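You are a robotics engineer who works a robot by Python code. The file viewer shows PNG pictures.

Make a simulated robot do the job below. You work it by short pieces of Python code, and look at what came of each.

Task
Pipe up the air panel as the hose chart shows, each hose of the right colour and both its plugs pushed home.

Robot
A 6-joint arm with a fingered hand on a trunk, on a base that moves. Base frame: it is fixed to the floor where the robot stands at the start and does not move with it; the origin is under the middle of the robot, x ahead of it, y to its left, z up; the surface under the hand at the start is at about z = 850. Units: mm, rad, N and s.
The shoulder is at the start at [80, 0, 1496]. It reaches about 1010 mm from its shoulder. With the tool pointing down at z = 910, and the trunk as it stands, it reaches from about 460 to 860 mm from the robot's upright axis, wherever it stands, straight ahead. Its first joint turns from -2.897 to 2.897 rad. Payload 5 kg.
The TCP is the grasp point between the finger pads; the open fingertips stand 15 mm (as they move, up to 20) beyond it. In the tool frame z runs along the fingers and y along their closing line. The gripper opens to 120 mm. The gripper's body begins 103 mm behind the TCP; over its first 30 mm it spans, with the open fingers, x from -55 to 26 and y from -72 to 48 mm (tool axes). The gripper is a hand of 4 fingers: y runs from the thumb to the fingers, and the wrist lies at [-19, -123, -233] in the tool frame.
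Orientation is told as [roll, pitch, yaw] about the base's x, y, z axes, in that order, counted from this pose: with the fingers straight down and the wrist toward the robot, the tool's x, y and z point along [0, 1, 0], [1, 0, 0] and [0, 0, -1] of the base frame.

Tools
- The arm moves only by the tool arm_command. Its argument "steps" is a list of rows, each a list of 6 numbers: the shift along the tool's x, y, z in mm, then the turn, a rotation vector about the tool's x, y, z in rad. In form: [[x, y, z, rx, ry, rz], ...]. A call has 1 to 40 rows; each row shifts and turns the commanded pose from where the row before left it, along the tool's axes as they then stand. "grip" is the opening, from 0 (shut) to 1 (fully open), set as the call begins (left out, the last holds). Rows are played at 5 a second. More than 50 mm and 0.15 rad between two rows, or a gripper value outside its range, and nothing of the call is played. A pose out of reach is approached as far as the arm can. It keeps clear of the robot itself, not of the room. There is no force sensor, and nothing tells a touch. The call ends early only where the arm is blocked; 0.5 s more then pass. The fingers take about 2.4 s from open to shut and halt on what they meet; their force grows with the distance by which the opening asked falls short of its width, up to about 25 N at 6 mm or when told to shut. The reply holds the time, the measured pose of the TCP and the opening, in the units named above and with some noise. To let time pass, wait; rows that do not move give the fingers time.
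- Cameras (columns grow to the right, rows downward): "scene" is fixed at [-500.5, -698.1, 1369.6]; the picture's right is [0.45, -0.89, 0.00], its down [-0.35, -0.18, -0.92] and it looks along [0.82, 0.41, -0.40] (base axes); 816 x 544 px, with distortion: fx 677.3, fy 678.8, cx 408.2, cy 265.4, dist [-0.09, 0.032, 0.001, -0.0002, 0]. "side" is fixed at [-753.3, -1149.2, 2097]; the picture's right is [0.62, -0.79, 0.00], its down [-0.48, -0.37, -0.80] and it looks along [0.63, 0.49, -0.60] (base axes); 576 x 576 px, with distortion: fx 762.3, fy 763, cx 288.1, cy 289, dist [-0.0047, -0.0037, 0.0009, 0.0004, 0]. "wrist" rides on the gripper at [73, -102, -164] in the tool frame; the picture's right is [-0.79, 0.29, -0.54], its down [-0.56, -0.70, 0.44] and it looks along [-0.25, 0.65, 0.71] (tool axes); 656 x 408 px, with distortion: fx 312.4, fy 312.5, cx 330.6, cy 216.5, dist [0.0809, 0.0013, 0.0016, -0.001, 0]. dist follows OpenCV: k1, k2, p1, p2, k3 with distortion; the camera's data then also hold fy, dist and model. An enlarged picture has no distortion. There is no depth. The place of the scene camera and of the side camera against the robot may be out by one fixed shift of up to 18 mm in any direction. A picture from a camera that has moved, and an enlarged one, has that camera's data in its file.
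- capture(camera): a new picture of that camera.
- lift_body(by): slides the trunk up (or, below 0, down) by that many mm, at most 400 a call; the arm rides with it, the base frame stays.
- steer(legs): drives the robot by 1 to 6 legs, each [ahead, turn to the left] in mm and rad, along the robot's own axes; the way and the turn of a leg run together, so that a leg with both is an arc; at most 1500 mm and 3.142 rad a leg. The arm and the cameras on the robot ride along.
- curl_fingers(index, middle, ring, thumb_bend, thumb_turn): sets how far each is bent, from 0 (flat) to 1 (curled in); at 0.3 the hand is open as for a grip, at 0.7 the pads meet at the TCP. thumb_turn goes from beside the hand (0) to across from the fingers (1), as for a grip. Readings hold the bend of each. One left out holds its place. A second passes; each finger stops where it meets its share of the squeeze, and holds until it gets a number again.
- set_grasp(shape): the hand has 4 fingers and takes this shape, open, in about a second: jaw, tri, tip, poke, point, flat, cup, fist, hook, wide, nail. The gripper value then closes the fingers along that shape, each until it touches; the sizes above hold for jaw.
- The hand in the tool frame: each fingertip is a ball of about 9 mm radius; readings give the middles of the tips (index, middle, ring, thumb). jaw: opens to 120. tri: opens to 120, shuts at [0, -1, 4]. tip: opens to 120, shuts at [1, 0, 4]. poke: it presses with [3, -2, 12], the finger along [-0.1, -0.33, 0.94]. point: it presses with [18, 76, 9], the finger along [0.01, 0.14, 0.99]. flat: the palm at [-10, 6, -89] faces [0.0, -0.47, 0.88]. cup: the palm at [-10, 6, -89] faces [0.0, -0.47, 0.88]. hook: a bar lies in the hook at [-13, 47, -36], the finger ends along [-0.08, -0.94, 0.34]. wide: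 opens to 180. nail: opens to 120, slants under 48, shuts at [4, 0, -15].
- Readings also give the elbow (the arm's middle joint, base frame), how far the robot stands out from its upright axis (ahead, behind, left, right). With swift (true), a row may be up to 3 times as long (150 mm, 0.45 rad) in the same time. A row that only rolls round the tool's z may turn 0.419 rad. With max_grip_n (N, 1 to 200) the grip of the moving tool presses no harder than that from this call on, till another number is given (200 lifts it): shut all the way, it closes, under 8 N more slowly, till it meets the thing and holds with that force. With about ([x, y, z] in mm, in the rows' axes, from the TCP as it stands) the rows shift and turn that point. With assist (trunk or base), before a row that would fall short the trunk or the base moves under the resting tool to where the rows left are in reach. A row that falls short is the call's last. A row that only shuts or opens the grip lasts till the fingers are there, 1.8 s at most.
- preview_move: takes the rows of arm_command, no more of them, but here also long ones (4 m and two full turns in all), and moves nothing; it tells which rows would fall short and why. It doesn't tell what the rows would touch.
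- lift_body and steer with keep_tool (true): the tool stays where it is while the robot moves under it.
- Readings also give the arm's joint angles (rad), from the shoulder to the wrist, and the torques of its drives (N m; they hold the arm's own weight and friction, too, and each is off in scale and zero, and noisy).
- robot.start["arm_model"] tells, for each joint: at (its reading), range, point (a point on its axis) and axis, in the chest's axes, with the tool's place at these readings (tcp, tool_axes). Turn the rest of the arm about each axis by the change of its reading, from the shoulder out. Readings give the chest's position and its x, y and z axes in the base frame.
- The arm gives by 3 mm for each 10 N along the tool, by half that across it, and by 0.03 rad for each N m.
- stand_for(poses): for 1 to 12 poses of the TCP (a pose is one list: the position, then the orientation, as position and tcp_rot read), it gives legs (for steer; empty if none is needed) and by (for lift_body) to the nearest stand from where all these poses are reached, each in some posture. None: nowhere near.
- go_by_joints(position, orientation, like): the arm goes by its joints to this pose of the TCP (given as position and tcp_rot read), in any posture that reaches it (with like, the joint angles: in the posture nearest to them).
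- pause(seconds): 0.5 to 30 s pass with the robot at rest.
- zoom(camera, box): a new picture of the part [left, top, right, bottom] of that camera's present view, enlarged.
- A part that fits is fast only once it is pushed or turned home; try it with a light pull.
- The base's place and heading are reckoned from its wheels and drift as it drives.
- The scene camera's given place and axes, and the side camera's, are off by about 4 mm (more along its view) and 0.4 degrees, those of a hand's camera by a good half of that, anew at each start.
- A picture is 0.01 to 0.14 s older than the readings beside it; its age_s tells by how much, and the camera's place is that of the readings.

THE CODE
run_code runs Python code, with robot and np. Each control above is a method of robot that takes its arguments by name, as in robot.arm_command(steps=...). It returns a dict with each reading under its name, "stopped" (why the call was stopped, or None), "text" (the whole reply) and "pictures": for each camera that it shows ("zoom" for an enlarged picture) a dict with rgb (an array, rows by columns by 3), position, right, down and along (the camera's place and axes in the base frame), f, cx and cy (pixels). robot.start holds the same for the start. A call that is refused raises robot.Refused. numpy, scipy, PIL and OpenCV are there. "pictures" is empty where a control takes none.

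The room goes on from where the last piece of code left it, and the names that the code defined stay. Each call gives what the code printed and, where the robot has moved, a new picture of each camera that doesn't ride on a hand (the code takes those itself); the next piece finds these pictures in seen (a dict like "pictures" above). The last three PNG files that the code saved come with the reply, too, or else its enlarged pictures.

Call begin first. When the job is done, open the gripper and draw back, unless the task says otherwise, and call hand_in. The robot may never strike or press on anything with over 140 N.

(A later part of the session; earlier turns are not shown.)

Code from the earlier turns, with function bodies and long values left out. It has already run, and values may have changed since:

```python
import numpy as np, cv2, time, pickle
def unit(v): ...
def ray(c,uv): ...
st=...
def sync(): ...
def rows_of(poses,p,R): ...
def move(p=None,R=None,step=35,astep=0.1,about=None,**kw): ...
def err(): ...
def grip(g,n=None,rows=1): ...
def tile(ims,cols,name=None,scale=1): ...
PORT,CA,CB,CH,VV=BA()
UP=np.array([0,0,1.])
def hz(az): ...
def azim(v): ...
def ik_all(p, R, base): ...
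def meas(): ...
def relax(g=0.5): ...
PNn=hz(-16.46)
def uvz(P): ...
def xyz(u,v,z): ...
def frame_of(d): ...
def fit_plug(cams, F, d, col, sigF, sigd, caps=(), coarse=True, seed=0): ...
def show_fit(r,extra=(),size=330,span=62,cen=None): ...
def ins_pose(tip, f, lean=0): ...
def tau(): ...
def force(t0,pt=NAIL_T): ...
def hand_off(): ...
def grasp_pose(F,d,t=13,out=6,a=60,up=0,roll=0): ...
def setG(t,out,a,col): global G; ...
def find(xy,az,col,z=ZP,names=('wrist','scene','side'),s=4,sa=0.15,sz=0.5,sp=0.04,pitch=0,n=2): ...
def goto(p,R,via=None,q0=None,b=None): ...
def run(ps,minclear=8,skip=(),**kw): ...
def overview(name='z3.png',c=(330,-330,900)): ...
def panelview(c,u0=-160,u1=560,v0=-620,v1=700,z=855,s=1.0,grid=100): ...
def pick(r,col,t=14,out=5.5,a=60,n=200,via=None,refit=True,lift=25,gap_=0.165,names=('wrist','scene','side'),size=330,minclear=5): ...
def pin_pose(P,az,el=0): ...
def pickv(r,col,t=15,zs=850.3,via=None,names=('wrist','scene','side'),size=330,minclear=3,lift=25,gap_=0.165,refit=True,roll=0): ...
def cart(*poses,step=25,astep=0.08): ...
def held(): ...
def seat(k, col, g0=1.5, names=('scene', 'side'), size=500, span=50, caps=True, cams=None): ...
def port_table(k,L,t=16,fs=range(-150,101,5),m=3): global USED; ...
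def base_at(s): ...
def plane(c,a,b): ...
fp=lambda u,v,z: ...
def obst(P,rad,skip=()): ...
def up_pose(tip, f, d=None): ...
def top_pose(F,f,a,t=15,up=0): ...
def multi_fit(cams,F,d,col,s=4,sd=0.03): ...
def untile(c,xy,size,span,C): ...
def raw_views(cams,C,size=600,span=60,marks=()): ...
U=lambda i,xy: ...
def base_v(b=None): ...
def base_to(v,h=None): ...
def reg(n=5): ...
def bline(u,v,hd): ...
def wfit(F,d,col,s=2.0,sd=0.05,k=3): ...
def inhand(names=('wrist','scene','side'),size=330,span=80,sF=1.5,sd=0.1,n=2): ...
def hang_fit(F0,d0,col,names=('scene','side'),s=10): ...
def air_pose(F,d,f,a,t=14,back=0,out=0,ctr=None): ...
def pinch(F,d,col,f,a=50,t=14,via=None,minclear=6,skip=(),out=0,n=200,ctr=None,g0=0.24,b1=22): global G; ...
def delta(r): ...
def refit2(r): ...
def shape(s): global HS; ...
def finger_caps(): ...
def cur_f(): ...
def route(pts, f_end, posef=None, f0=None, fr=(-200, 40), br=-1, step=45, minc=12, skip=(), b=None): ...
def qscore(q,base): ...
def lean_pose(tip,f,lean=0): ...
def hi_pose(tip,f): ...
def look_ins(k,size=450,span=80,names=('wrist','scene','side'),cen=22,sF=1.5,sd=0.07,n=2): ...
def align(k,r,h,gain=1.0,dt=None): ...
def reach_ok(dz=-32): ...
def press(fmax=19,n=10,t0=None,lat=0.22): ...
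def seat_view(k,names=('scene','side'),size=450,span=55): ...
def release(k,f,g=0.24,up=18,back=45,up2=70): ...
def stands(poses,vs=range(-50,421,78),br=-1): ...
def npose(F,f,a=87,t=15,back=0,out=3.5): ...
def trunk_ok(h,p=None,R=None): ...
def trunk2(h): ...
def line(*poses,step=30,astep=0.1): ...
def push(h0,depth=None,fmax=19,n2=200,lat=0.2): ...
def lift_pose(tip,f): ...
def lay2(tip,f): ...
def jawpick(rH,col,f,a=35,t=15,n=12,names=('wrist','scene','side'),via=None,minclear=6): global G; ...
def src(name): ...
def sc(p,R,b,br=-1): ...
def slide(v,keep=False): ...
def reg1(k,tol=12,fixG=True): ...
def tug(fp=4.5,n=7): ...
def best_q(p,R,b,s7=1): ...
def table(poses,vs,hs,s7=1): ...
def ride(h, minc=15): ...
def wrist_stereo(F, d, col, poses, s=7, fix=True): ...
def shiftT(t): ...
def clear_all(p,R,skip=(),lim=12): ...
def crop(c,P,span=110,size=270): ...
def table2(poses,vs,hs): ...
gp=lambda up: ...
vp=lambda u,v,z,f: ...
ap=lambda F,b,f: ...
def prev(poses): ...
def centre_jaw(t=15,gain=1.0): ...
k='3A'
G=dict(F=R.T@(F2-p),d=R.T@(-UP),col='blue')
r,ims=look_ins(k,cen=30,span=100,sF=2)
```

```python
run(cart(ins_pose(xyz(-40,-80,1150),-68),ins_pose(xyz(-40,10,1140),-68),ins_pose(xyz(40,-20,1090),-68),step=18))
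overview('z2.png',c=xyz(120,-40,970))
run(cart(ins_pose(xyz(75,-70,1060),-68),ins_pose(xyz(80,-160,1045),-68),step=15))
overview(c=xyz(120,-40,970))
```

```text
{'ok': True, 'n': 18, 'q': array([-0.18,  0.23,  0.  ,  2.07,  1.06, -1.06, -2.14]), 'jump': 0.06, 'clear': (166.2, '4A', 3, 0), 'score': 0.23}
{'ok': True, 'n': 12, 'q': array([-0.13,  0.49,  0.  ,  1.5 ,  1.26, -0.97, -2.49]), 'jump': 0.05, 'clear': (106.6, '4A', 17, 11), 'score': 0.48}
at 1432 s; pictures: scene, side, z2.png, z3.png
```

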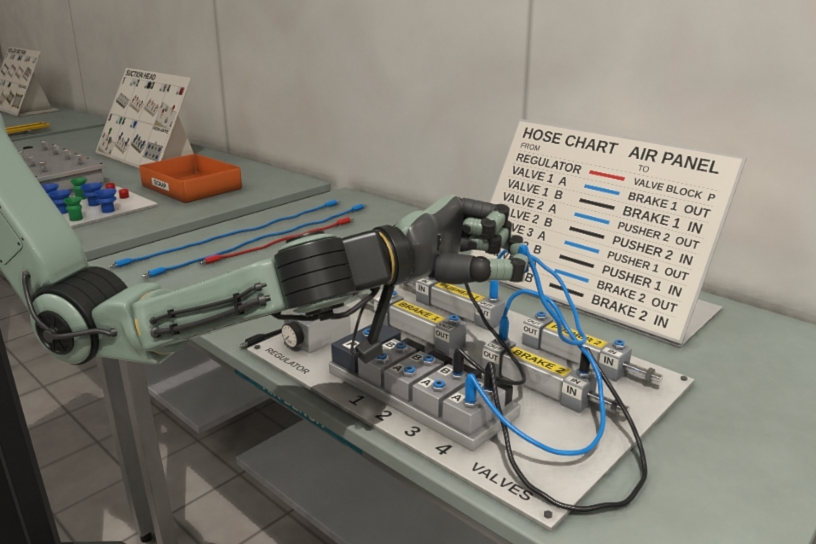

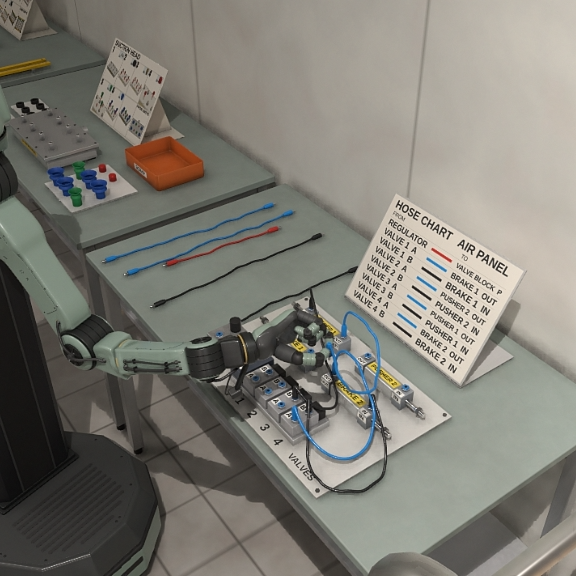

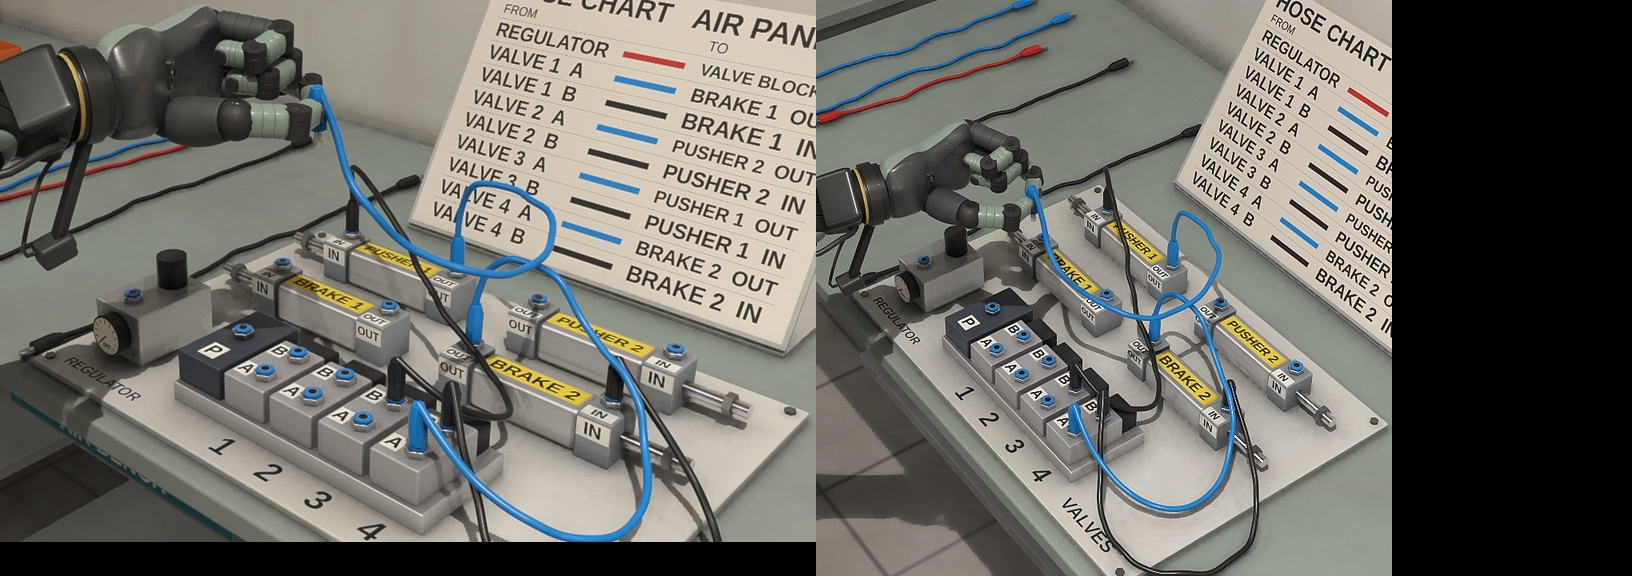

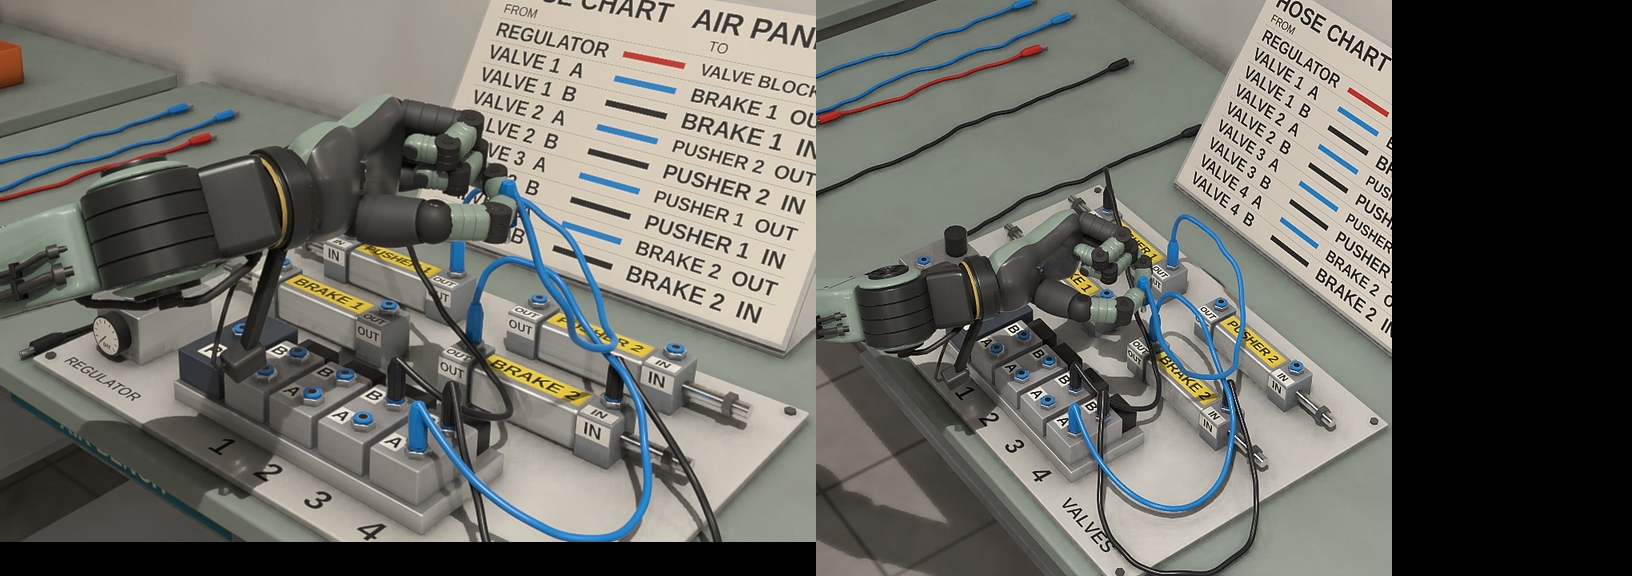

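```python
run(cart(ins_pose(xyz(-20,-110,1080),-68),ins_pose(xyz(-135,-20,1060),-68),ins_pose(xyz(-160,30,1010),-68),step=15))
ims=inhand(names=('wrist',))
overview('z2.png',c=xyz(80,-40,970))
run(cart(ins_pose(xyz(-150,-90,1015),-68),ins_pose(xyz(-100,-210,1015),-68),step=15))
overview(c=xyz(80,-40,970))
```

```text
{'ok': True, 'n': 23, 'q': array([ 0.34, -0.08,  0.  ,  2.18,  1.48, -1.41, -2.47]), 'jump': 0.05, 'clear': (114.9, '4B', 3, 0), 'score': 0.32}
G [19.05 -4.03 -8.03] a 86.1 yaw -7.3 [(94, 106)] w 5.0
{'ok': True, 'n': 17, 'q': array([ 0.2 ,  0.48,  0.  ,  1.41,  1.48, -1.25, -2.66]), 'jump': 0.06, 'clear': (113.3, '4A', 4, 16), 'score': 0.31}
at 1441 s; pictures: scene, side, z2.png, z3.png
```

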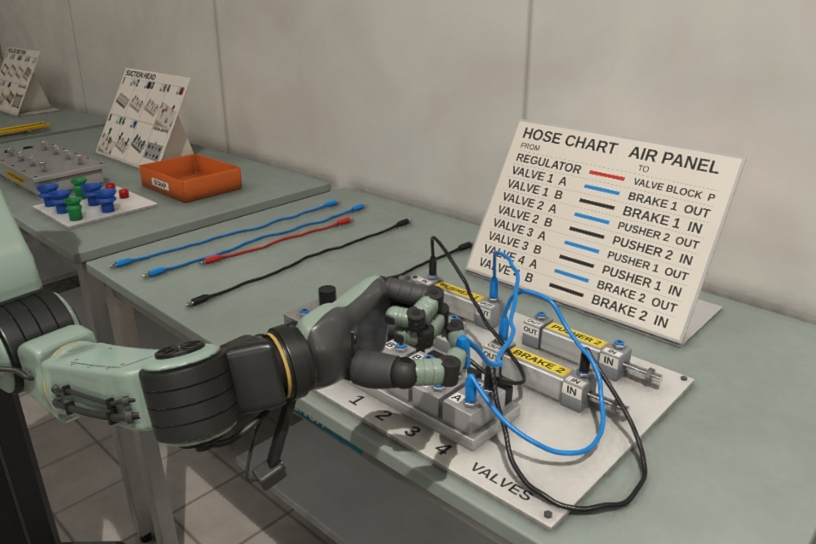

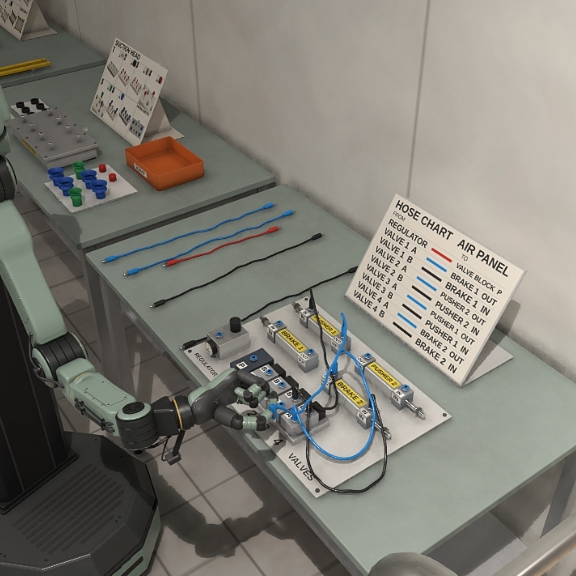

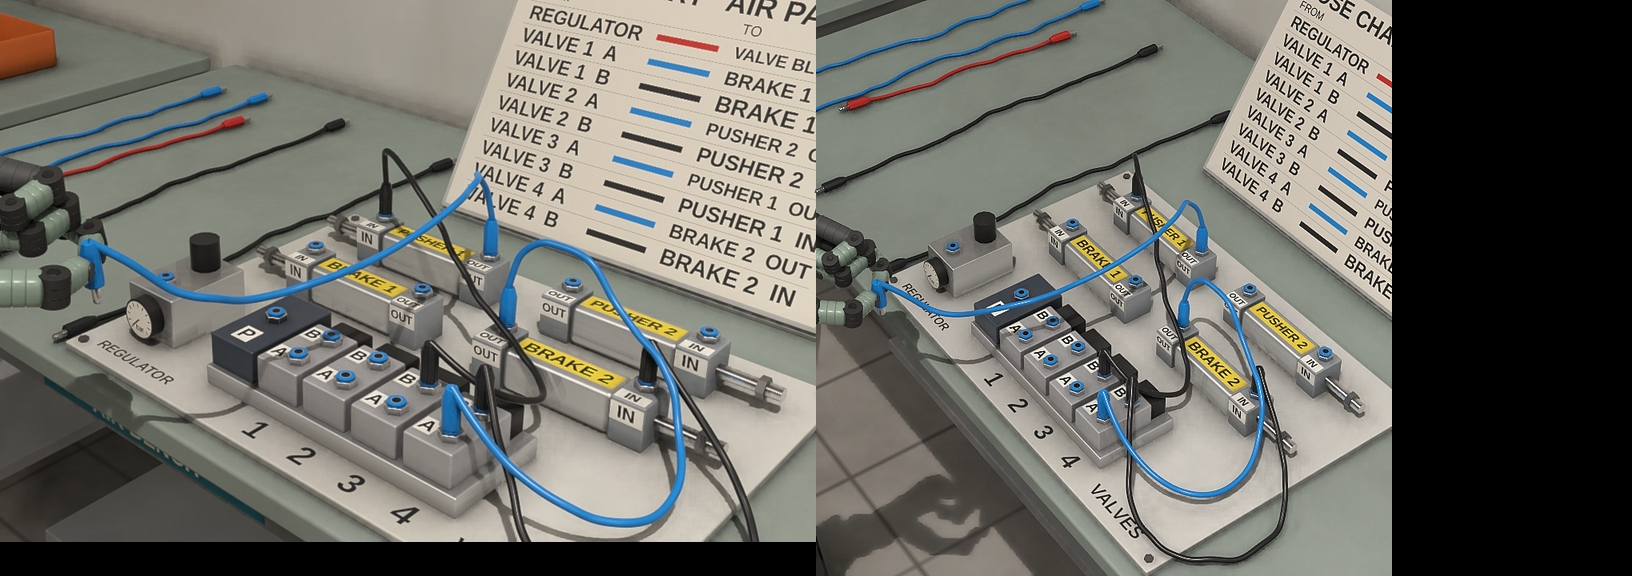

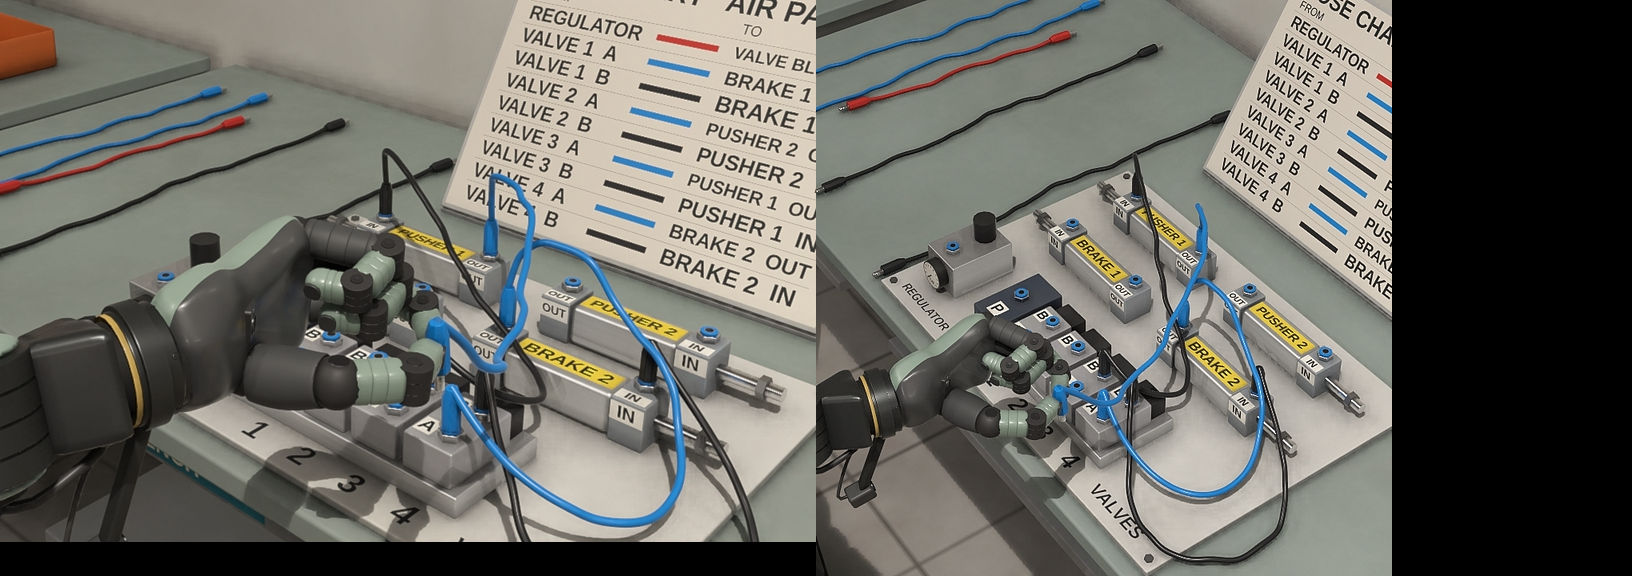

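```python
run(cart(ins_pose(xyz(-30,-160,1020),-68),ins_pose(xyz(35,-130,1015),-68),step=12))
overview('z2.png',c=xyz(100,-40,950))
run(cart(ins_pose(xyz(15,-110,975),-68),ins_pose(PORT[k]+[0,0,35],-68),step=12),5)
trunk2(1190); sync()
r,ims=look_ins(k,cen=30,span=100,sF=2); tile(ims,3,'z1.png')
overview(c=xyz(100,-40,950))
```

```text
{'ok': True, 'n': 14, 'q': array([-0.08,  0.36,  0.  ,  1.61,  1.33, -1.  , -2.53]), 'jump': 0.03, 'clear': (79.2, '4A', 3, 13), 'score': 0.32}
{'ok': True, 'n': 8, 'q': array([-0.03,  0.23,  0.  ,  1.61,  1.43, -1.02, -2.7 ]), 'jump': 0.02, 'clear': (29.3, '3B', 0, 7), 'score': 0.27}
trunk 1190 (0.28, 145.3)
woff [0. 0. 0.] False tip-port [ 5.27 -2.15 38.03] d [ 0.05 -0.04 -1.  ] [(70, 98), (95, 113), (65, 102)] G [17.94 -0.39 -5.99] a 82.8 yaw -5.5 w 3.6
at 1449 s; pictures: scene, side, z2.png, z1.png, z3.png
```

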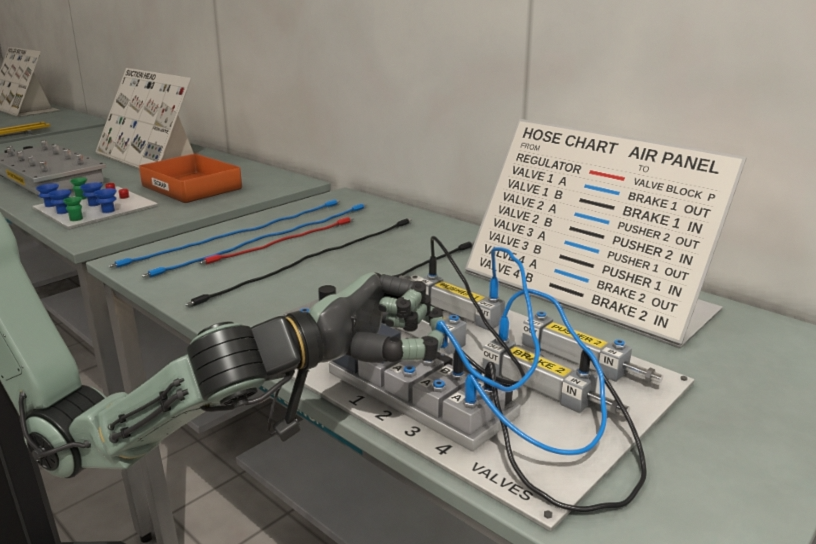

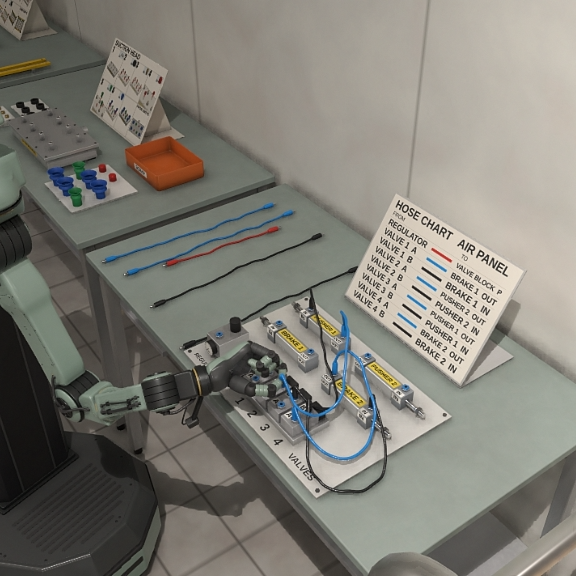

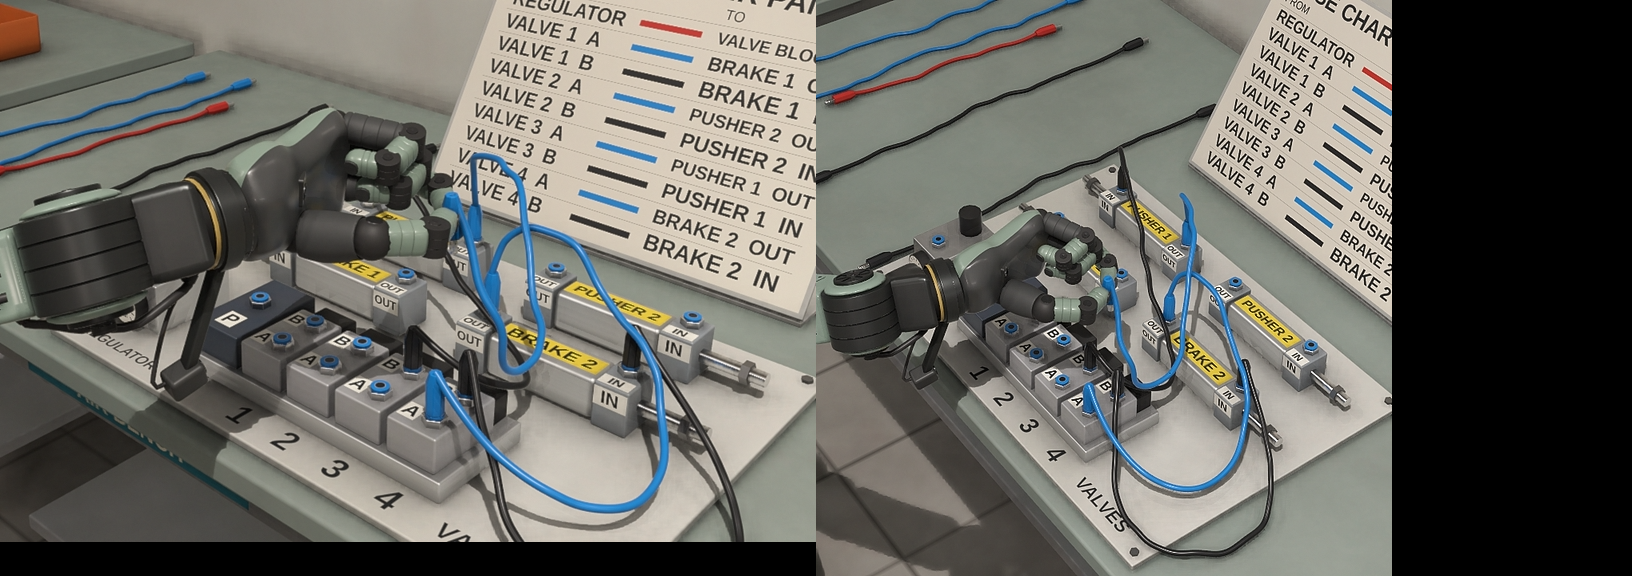

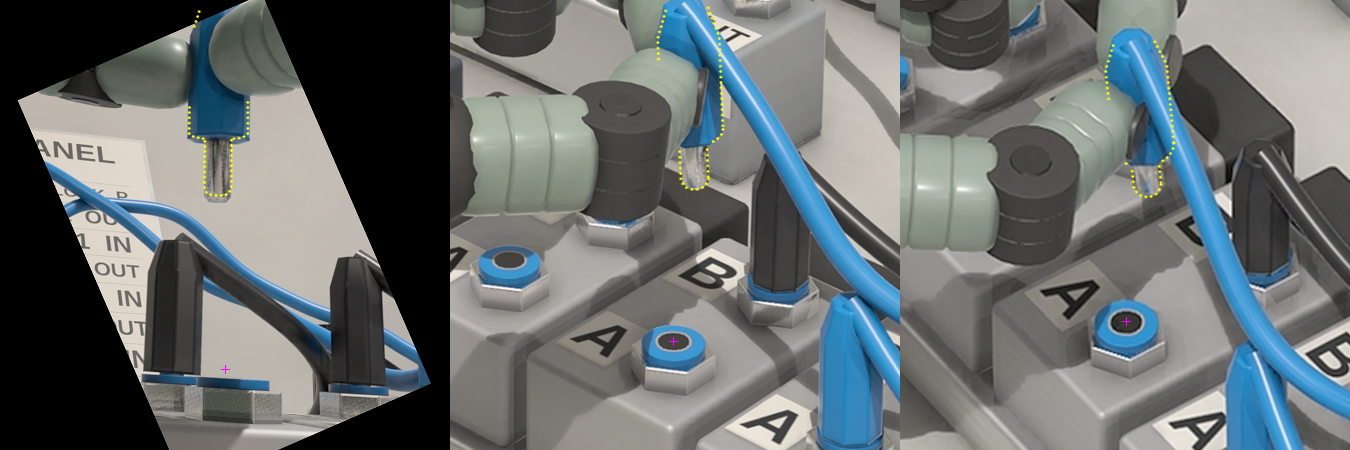

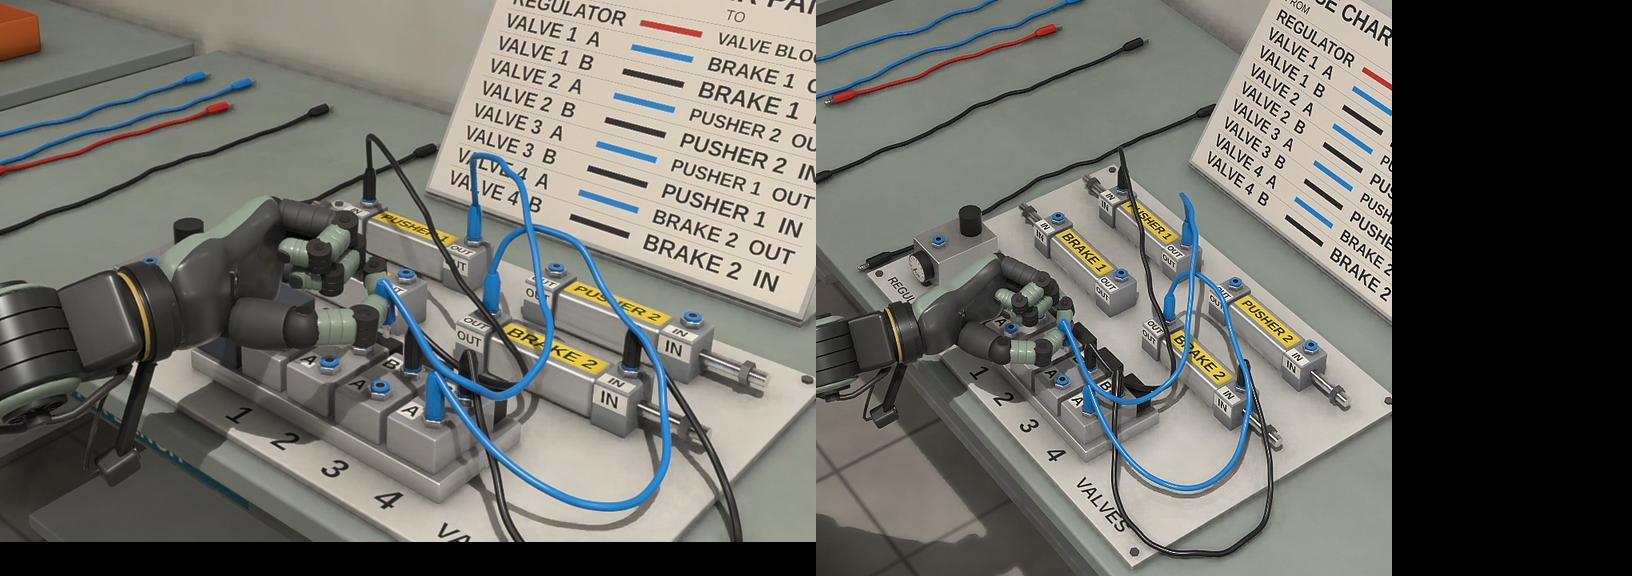

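```python
code='''
def woff_from(r,k,ref,xy,size,span,cen):
    # the wrist camera's offset from a hand-picked collar centre in the shown tile; refit
    c=r['cams'][0]; C=PORT[k]+[0,0,cen]; rr=ray(c,untile(c,xy,size,span,C)); e=PORT[ref]-c['position']; off=e-(e@rr)*rr
    c['position']=c['position']+off; st.woff=st.woff+off; st.wk=k
    r2=fit_plug(r['cams'],r['F']+off*0.5,r['d'],G['col'],np.eye(3)*1.0,frame_of(r['d'])[:,:2]*0.03,finger_caps())
    print('off',off,'tip',r2['tip']-PORT[k],r2['d'],r2['q']); return r2
'''
open('libZ9.py','w').write(code); exec(code)
r2=woff_from(r,k,k,(232.5,380),450,100,30)
align(k,r2,8,gain=0.7); relax(0.6)
r,ims=look_ins(k,cen=18,span=64,sF=1.0,sd=0.04); tile(ims,3,'z1.png')
```

```text
off [0.97 1.16 2.05] tip [ 7.12 -1.47 38.6 ] [ 0.09 -0.03 -0.99] [(80, 97), (83, 110), (76, 103)]
woff [0.97 1.16 2.05] False tip-port [-1.75 -1.35  8.03] d [-0.01 -0.04 -1.  ] [(86, 100), (101, 111), (72, 101)] G [18.33 -2.01 -6.58] a 81.4 yaw -5.5 w 3.6
at 1451 s; pictures: scene, side, z1.png
```

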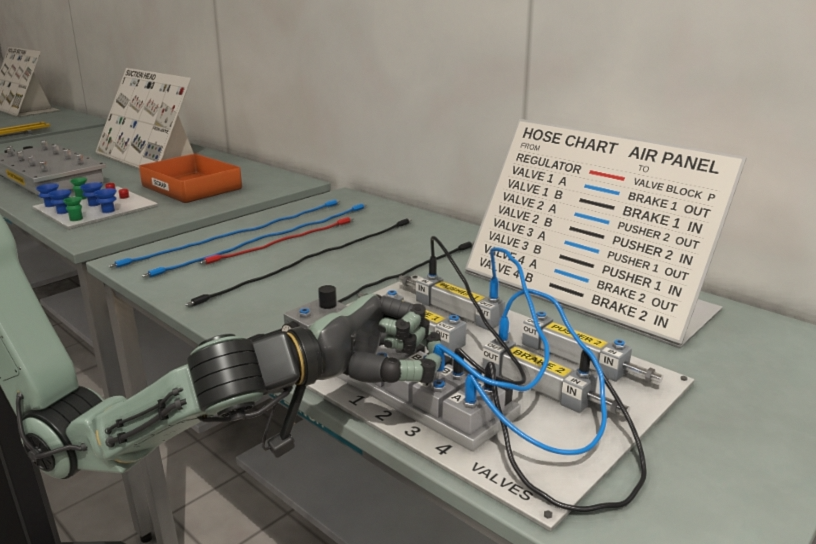

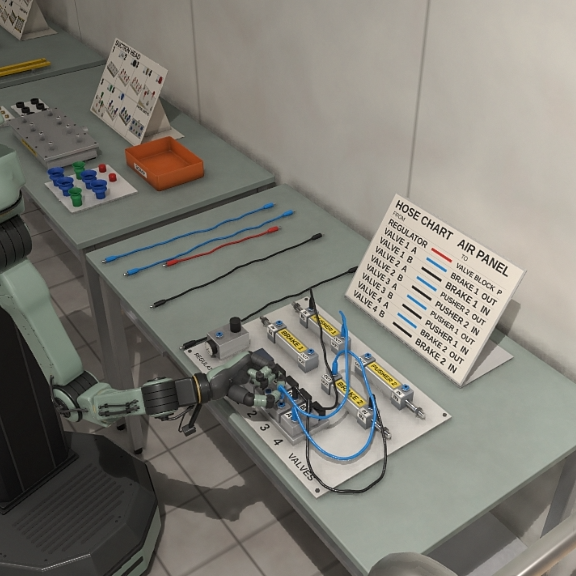

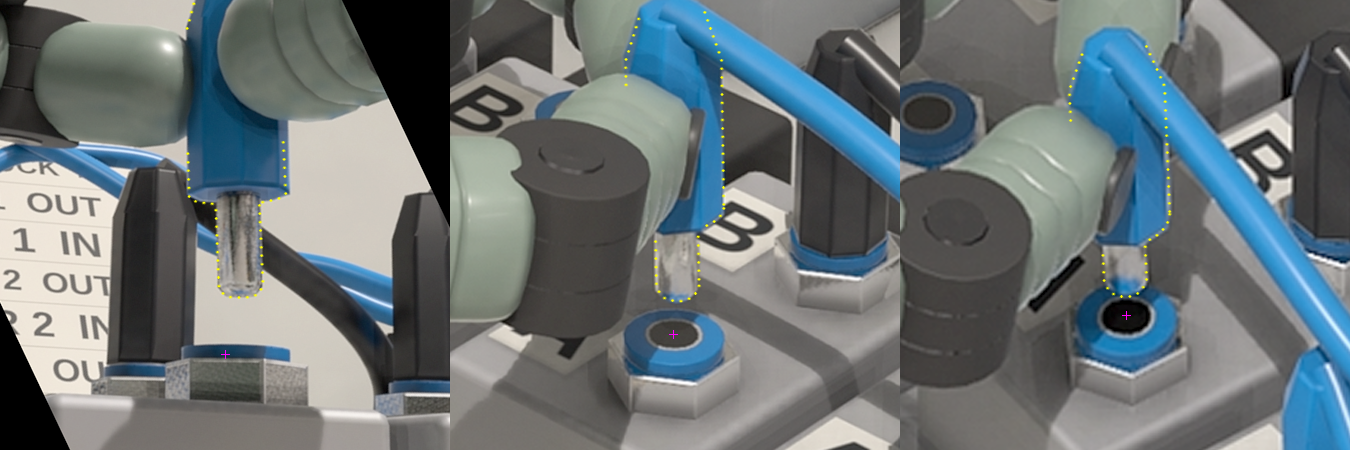

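```python
r['tip']=PORT[k]+[-0.2,-0.55,7.6]
align(k,r,3,gain=1.0); relax(0.5); print(reach_ok(-28))
ok=push(3.0,lat=0,n2=0); print(ok)
tile(seat_view(k,names=('wrist','scene','side')),3,'z1.png')
```

```text
True
went too far
-0.7:-0(0,-0) 1.7:1(0,-0) 1.9:2(1,-1) 3.4:4(-0,1) 6.2:3(-0,1) 7.3:5(-1,2) 7.4:7(-2,3) 8.9:8(-2,3) 9.0:10(-2,4) 12.8:11(-1,4) 13.8:12(-2,4) 15.6:12(-3,4) 17.6:10(-2,3) 19.6:10(-2,3) w 2.5
False
at 1460 s; pictures: scene, side, z1.png
```

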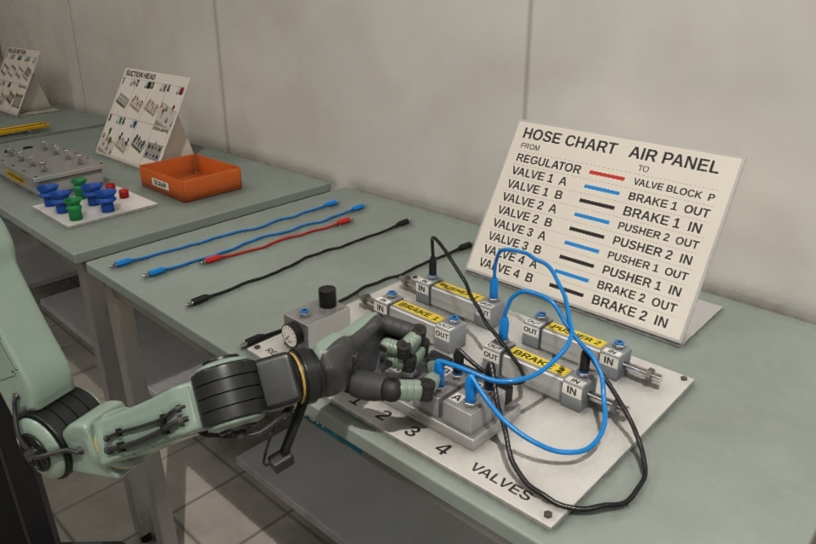

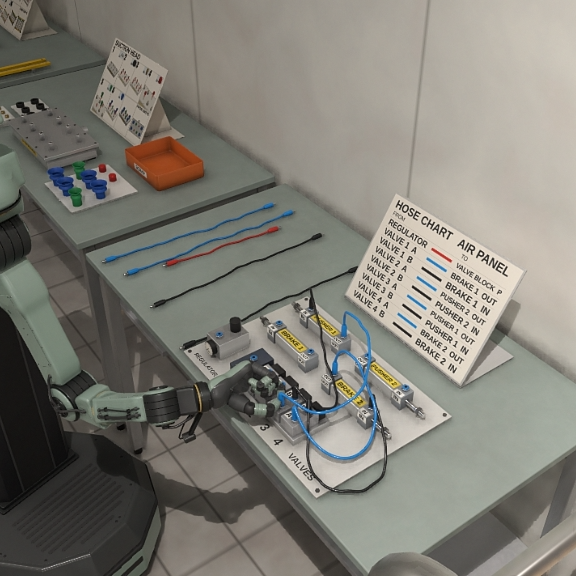

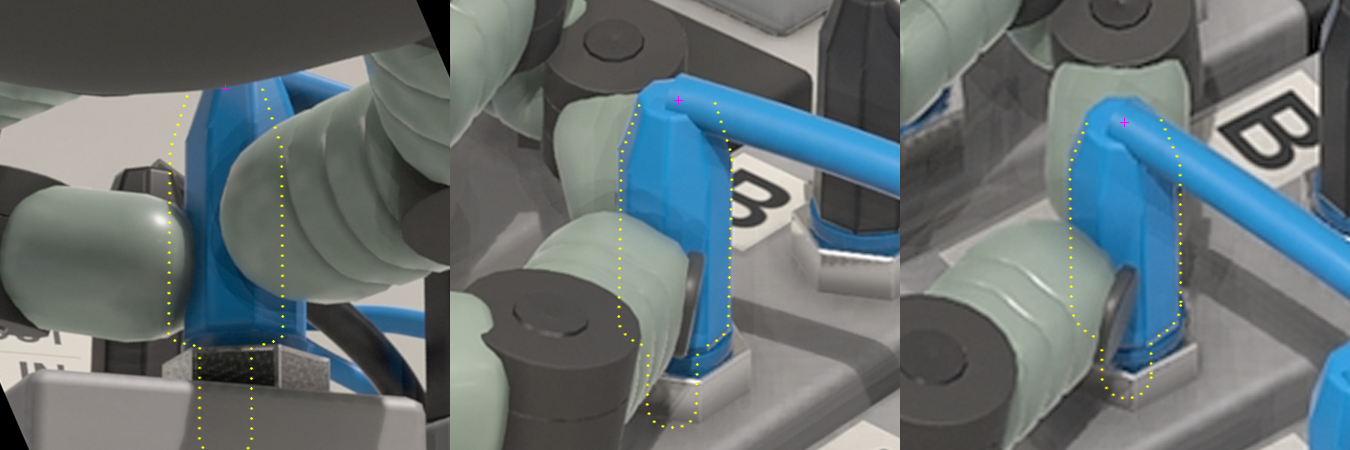

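```python
e=err()[:3]; move(st.p+e*0.85,tol=14); grip(0.17,n=200,rows=5); relax(0.7)
move(st.p+[0,0,6]+st.R@np.array([0,0,3.0]),step=4)
p,R=meas(); G['F']=R.T@(PORT[k]+[0,0,0.5]-p); G['d']=R.T@(-UP); print(G['F'],hand_off())
ims=inhand(names=('wrist',),sF=1.2,sd=0.02); print(hand_off())
tile(ims+seat_view(k,size=330),3,'z1.png')
```

```text
[14.99  0.02 -9.58] {'t': 12.0, 'out': 4.3, 'a': 81.2, 'yaw': -5.4}
G [15.7  0.3 -9.1] a 81.4 yaw -4.9 [(97, 163)] w 21.4
{'t': 12.8, 'out': 4.7, 'a': 81.4, 'yaw': -4.9}
at 1463 s; pictures: scene, side, z1.png
```

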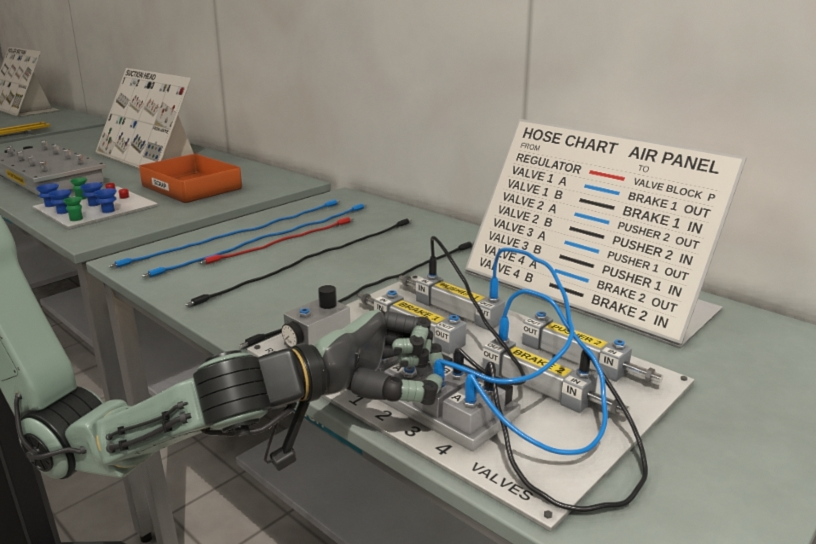

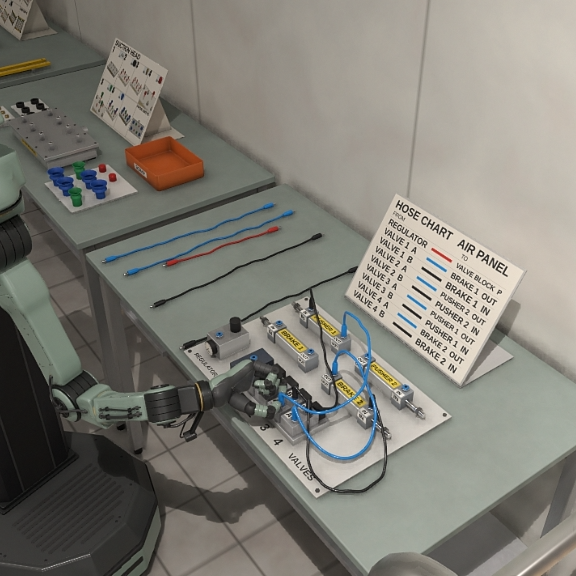

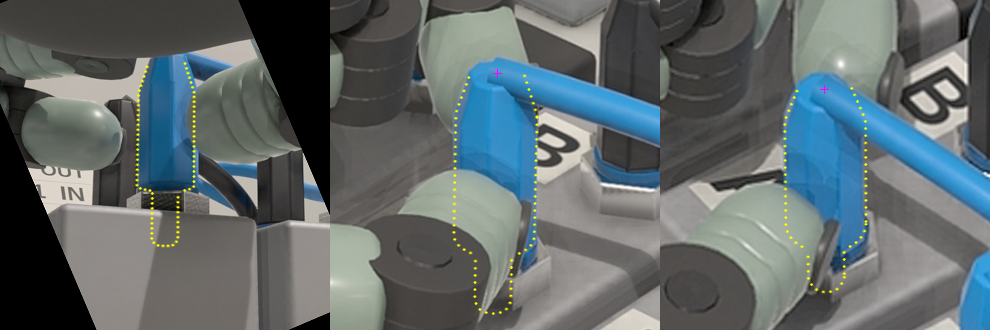

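```python
sh=np.array([-3.0,1.8,1.6]); move(st.p+st.R@sh,step=3); G['F']=G['F']-sh
move(st.p+[0,0,-0.6]); st.t0=tau(); pt=G['F']-14*unit(G['d'])
grip(0,n=5,rows=8); grip(0,n=200,rows=4); print(force(st.t0,pt),st.r['gripper_width'])
press(fmax=15.5,lat=0,n=10); tug()
release(k,-68,g=0.16,up=6,back=30); move(st.p-hz(-68)*60+[0,0,30])
tile(seat_view(k),2,'z1.png'); overview(c=xyz(120,-40,930))
```

```text
[-0.06  1.89  1.2 ] 4.2
[(0.2, 2.5, -2.3, 3.9), (0.6, 5.9, -2.3, 3.8), (1.1, 8.2, -2.7, 4.4), (1.2, 8.6, -2.3, 4.0), (1.5, 11.9, -3.1, 5.0), (1.2, 13.4, -3.5, 5.4), (2.5, 14.8, -3.8, 6.0), (2.8, 15.6, -3.4, 5.5)]
tug 0.8:4.7 1.1:3.2 1.5:1.0 1.7:0.5 1.9:-1.4 2.5:-4.8
at 1480 s; pictures: scene, side, z1.png, z3.png
```

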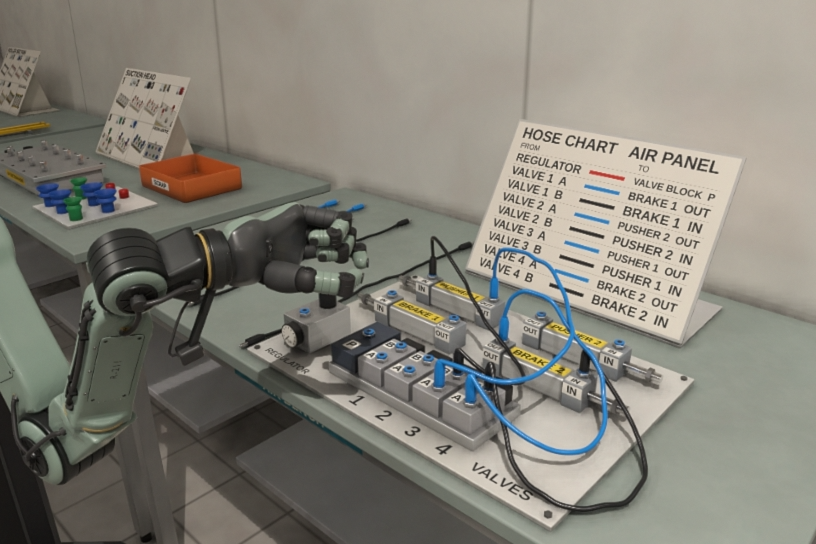

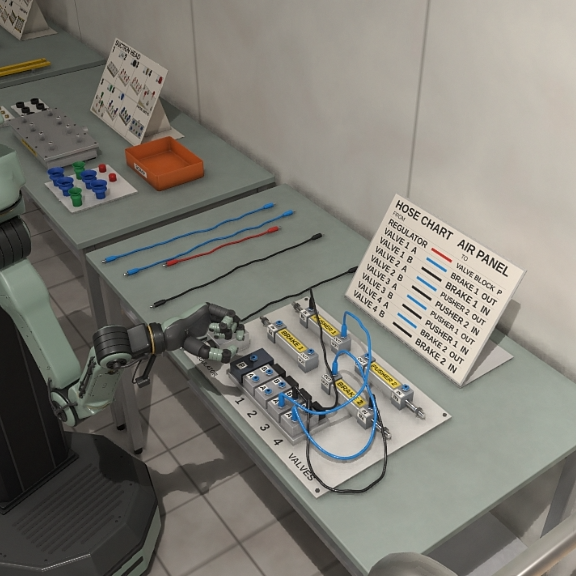

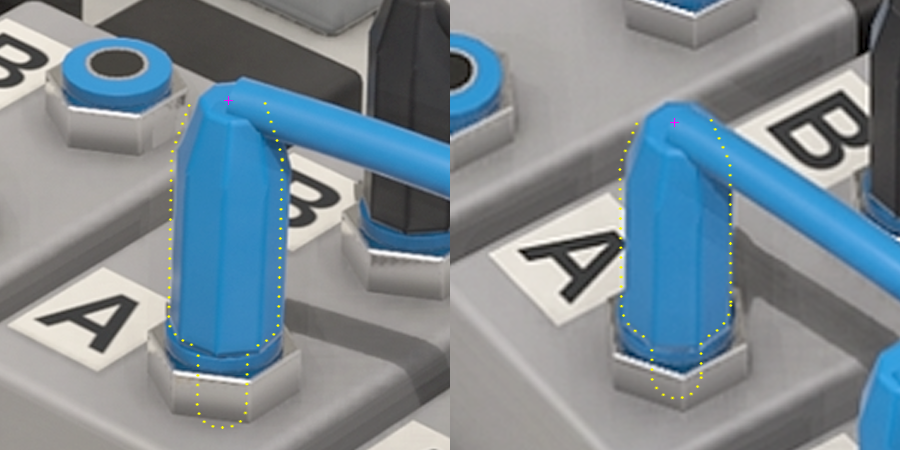

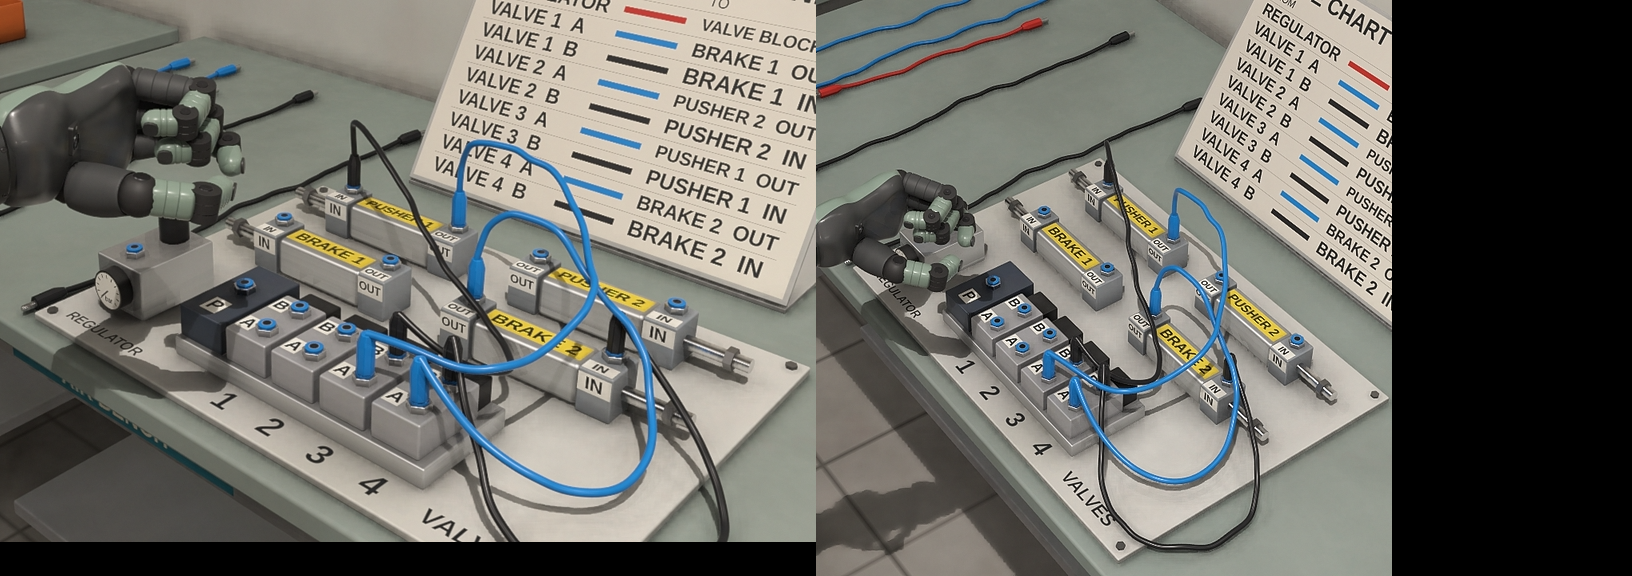

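```python
code='''
vp=lambda u,v,z,f:ins_pose(xyz(u,v,z),f,90)
def sc(p,R,b,br=-1):
    c=[x for x in ik_all(p,R,b) if np.sign(x[5])==br]
    return round(float(qscore(c[0],b)),2) if c else -9
def table2(poses,vs,hs):
    print('     ',' '.join('%6d'%h for h in hs))
    for v in vs: print(v,' ',' '.join('%6.2f'%min(sc(p,R,base_to(v,h)[0]) for p,R in poses) for h in hs))
def prev(poses):
    return robot.preview_move(steps=rows_of(poses[:40],st.p,st.R))['text'][:230]
def over_plug(r0,col,via=None):
    # hand over a lying plug; the wrist fit against the fixed cameras' fit takes out the base drift
    grip(0.165,n=200,rows=1); gp=lambda up:grasp_pose(r0['F'],hz(azim(r0['d'])),15,2.9,90,up=up)
    run(goto(*gp(70),via=[gp(200)] if via is None else via)); sync()
    r=find(r0['F'][:2],azim(r0['d']),col,names=('wrist',),s=6,sa=0.06,sp=0.03,n=3)
    t=r0['F']-r['F']; t[2]=0; print('drift',t); return r,t
def centre_jaw(t=15,gain=1.0):
    dd=unit(G['d']); c=G['F']-t*dd; sh=(c-np.array([-1.8,-0.5,4.5]))*gain; print('centre',c)
    move(st.p+st.R@sh,step=5); G['F']=G['F']-sh
'''
open('libZZ1.py','w').write(code); exec(code)
ride(1530)
r0=find(xyz(-32,450,856)[:2],163,'black',names=('scene','side'),s=5,sa=0.12); print(uvz(r0['F']))
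ims=show_fit(r0,size=330,span=90)
gp=lambda up:grasp_pose(r0['F'],hz(azim(r0['d'])),15,2.9,90,up=up)
table2([gp(0),gp(200)],range(300,461,40),[1530]); 
setG(15,2,90,'black'); table2([vp(-208,420,850,-18)],range(300,461,40),[1530])
tile(ims,2,'z1.png')
```

```text
ride clear (134.4, '3A', 1)
found [281.38 105.59 856.77] az 164.6 pitch -0.6 [(158, 169), (149, 163)]
[-32.   436.17 856.77]
        1530
300     0.09
340     0.03
380    -0.04
420    -0.10
460    -0.15
        1530
300     0.30
340     0.29
380     0.17
420     0.01
460    -0.07
at 1484 s; pictures: scene, side, z1.png
```

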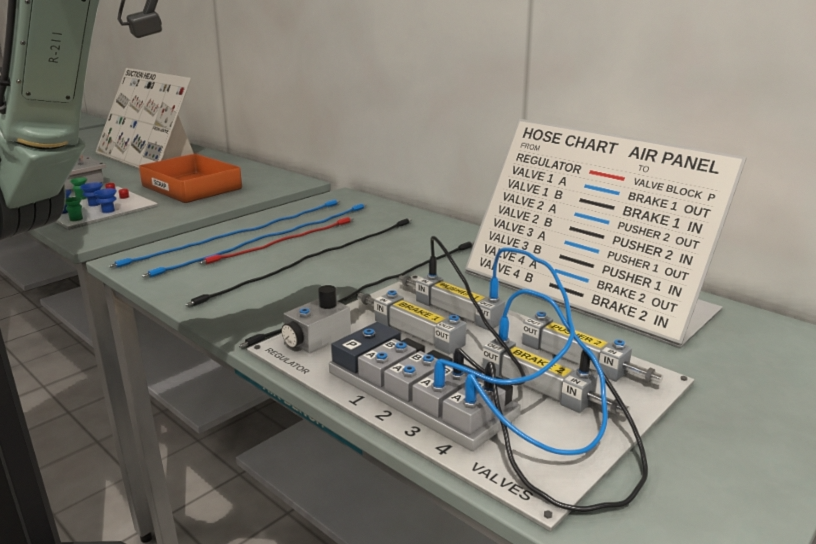

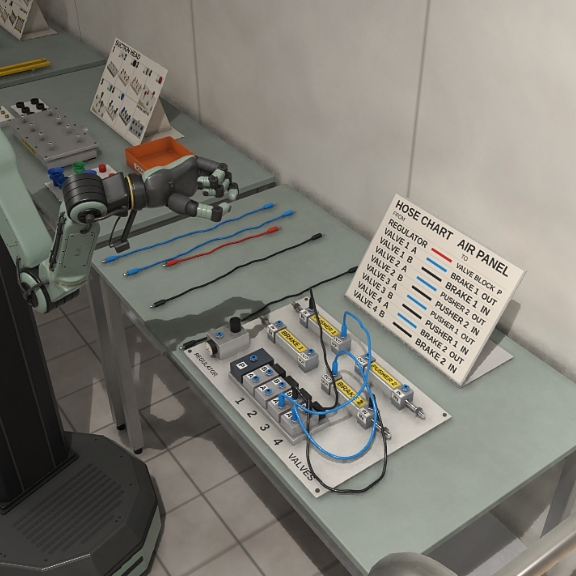

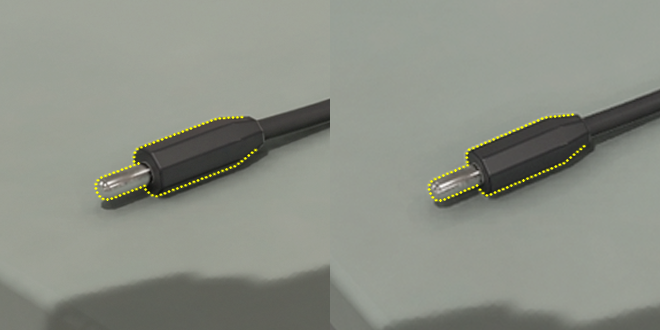

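```python
slide(340); sync()
r,t=over_plug(r0,'black',via=[gp(140)])
ims=show_fit(r,size=330,span=90)
assert np.linalg.norm(t)<20 and r['q'][0][0]>0.6*r['q'][0][1]
shiftT(t); r['F']=r['F']+t
ims+=pickv(r,'black',via=[],names=('wrist',))
tile(ims,3,'z1.png')
```

```text
[-59.4, 100.9, -1.637] None 
{'ok': True, 'n': 35, 'q': array([-1.44, -0.1 ,  0.  ,  1.87,  0.64, -1.65, -1.35]), 'jump': 0.08, 'clear': (69.5, 'table', 0, 34), 'score': 0.16}
found [283.75 104.64 856.36] az 161.8 pitch -0.1 [(122, 170)]
drift [-2.38  0.96  0.  ]
{'ok': True, 'n': 2, 'q': array([-1.44, -0.12,  0.  ,  1.75,  0.64, -1.52, -1.4 ]), 'jump': 0.09, 'clear': (23.4, 'table', 0, 1), 'score': 0.28}
found [280.34 105.84 856.5 ] az 162.0 pitch -0.1 [(101, 132)]
touch at -0.7 [ 0.05 -0.06  0.9 ] [ 0.05 -0.83  4.13]
width 9.4 7.0
{'t': 13.7, 'out': 2.7, 'a': 87.0, 'yaw': -1.7} [(99, 121)] y -2.0 w 6.9 t 1504.6
at 1505 s; pictures: scene, side, z1.png
```

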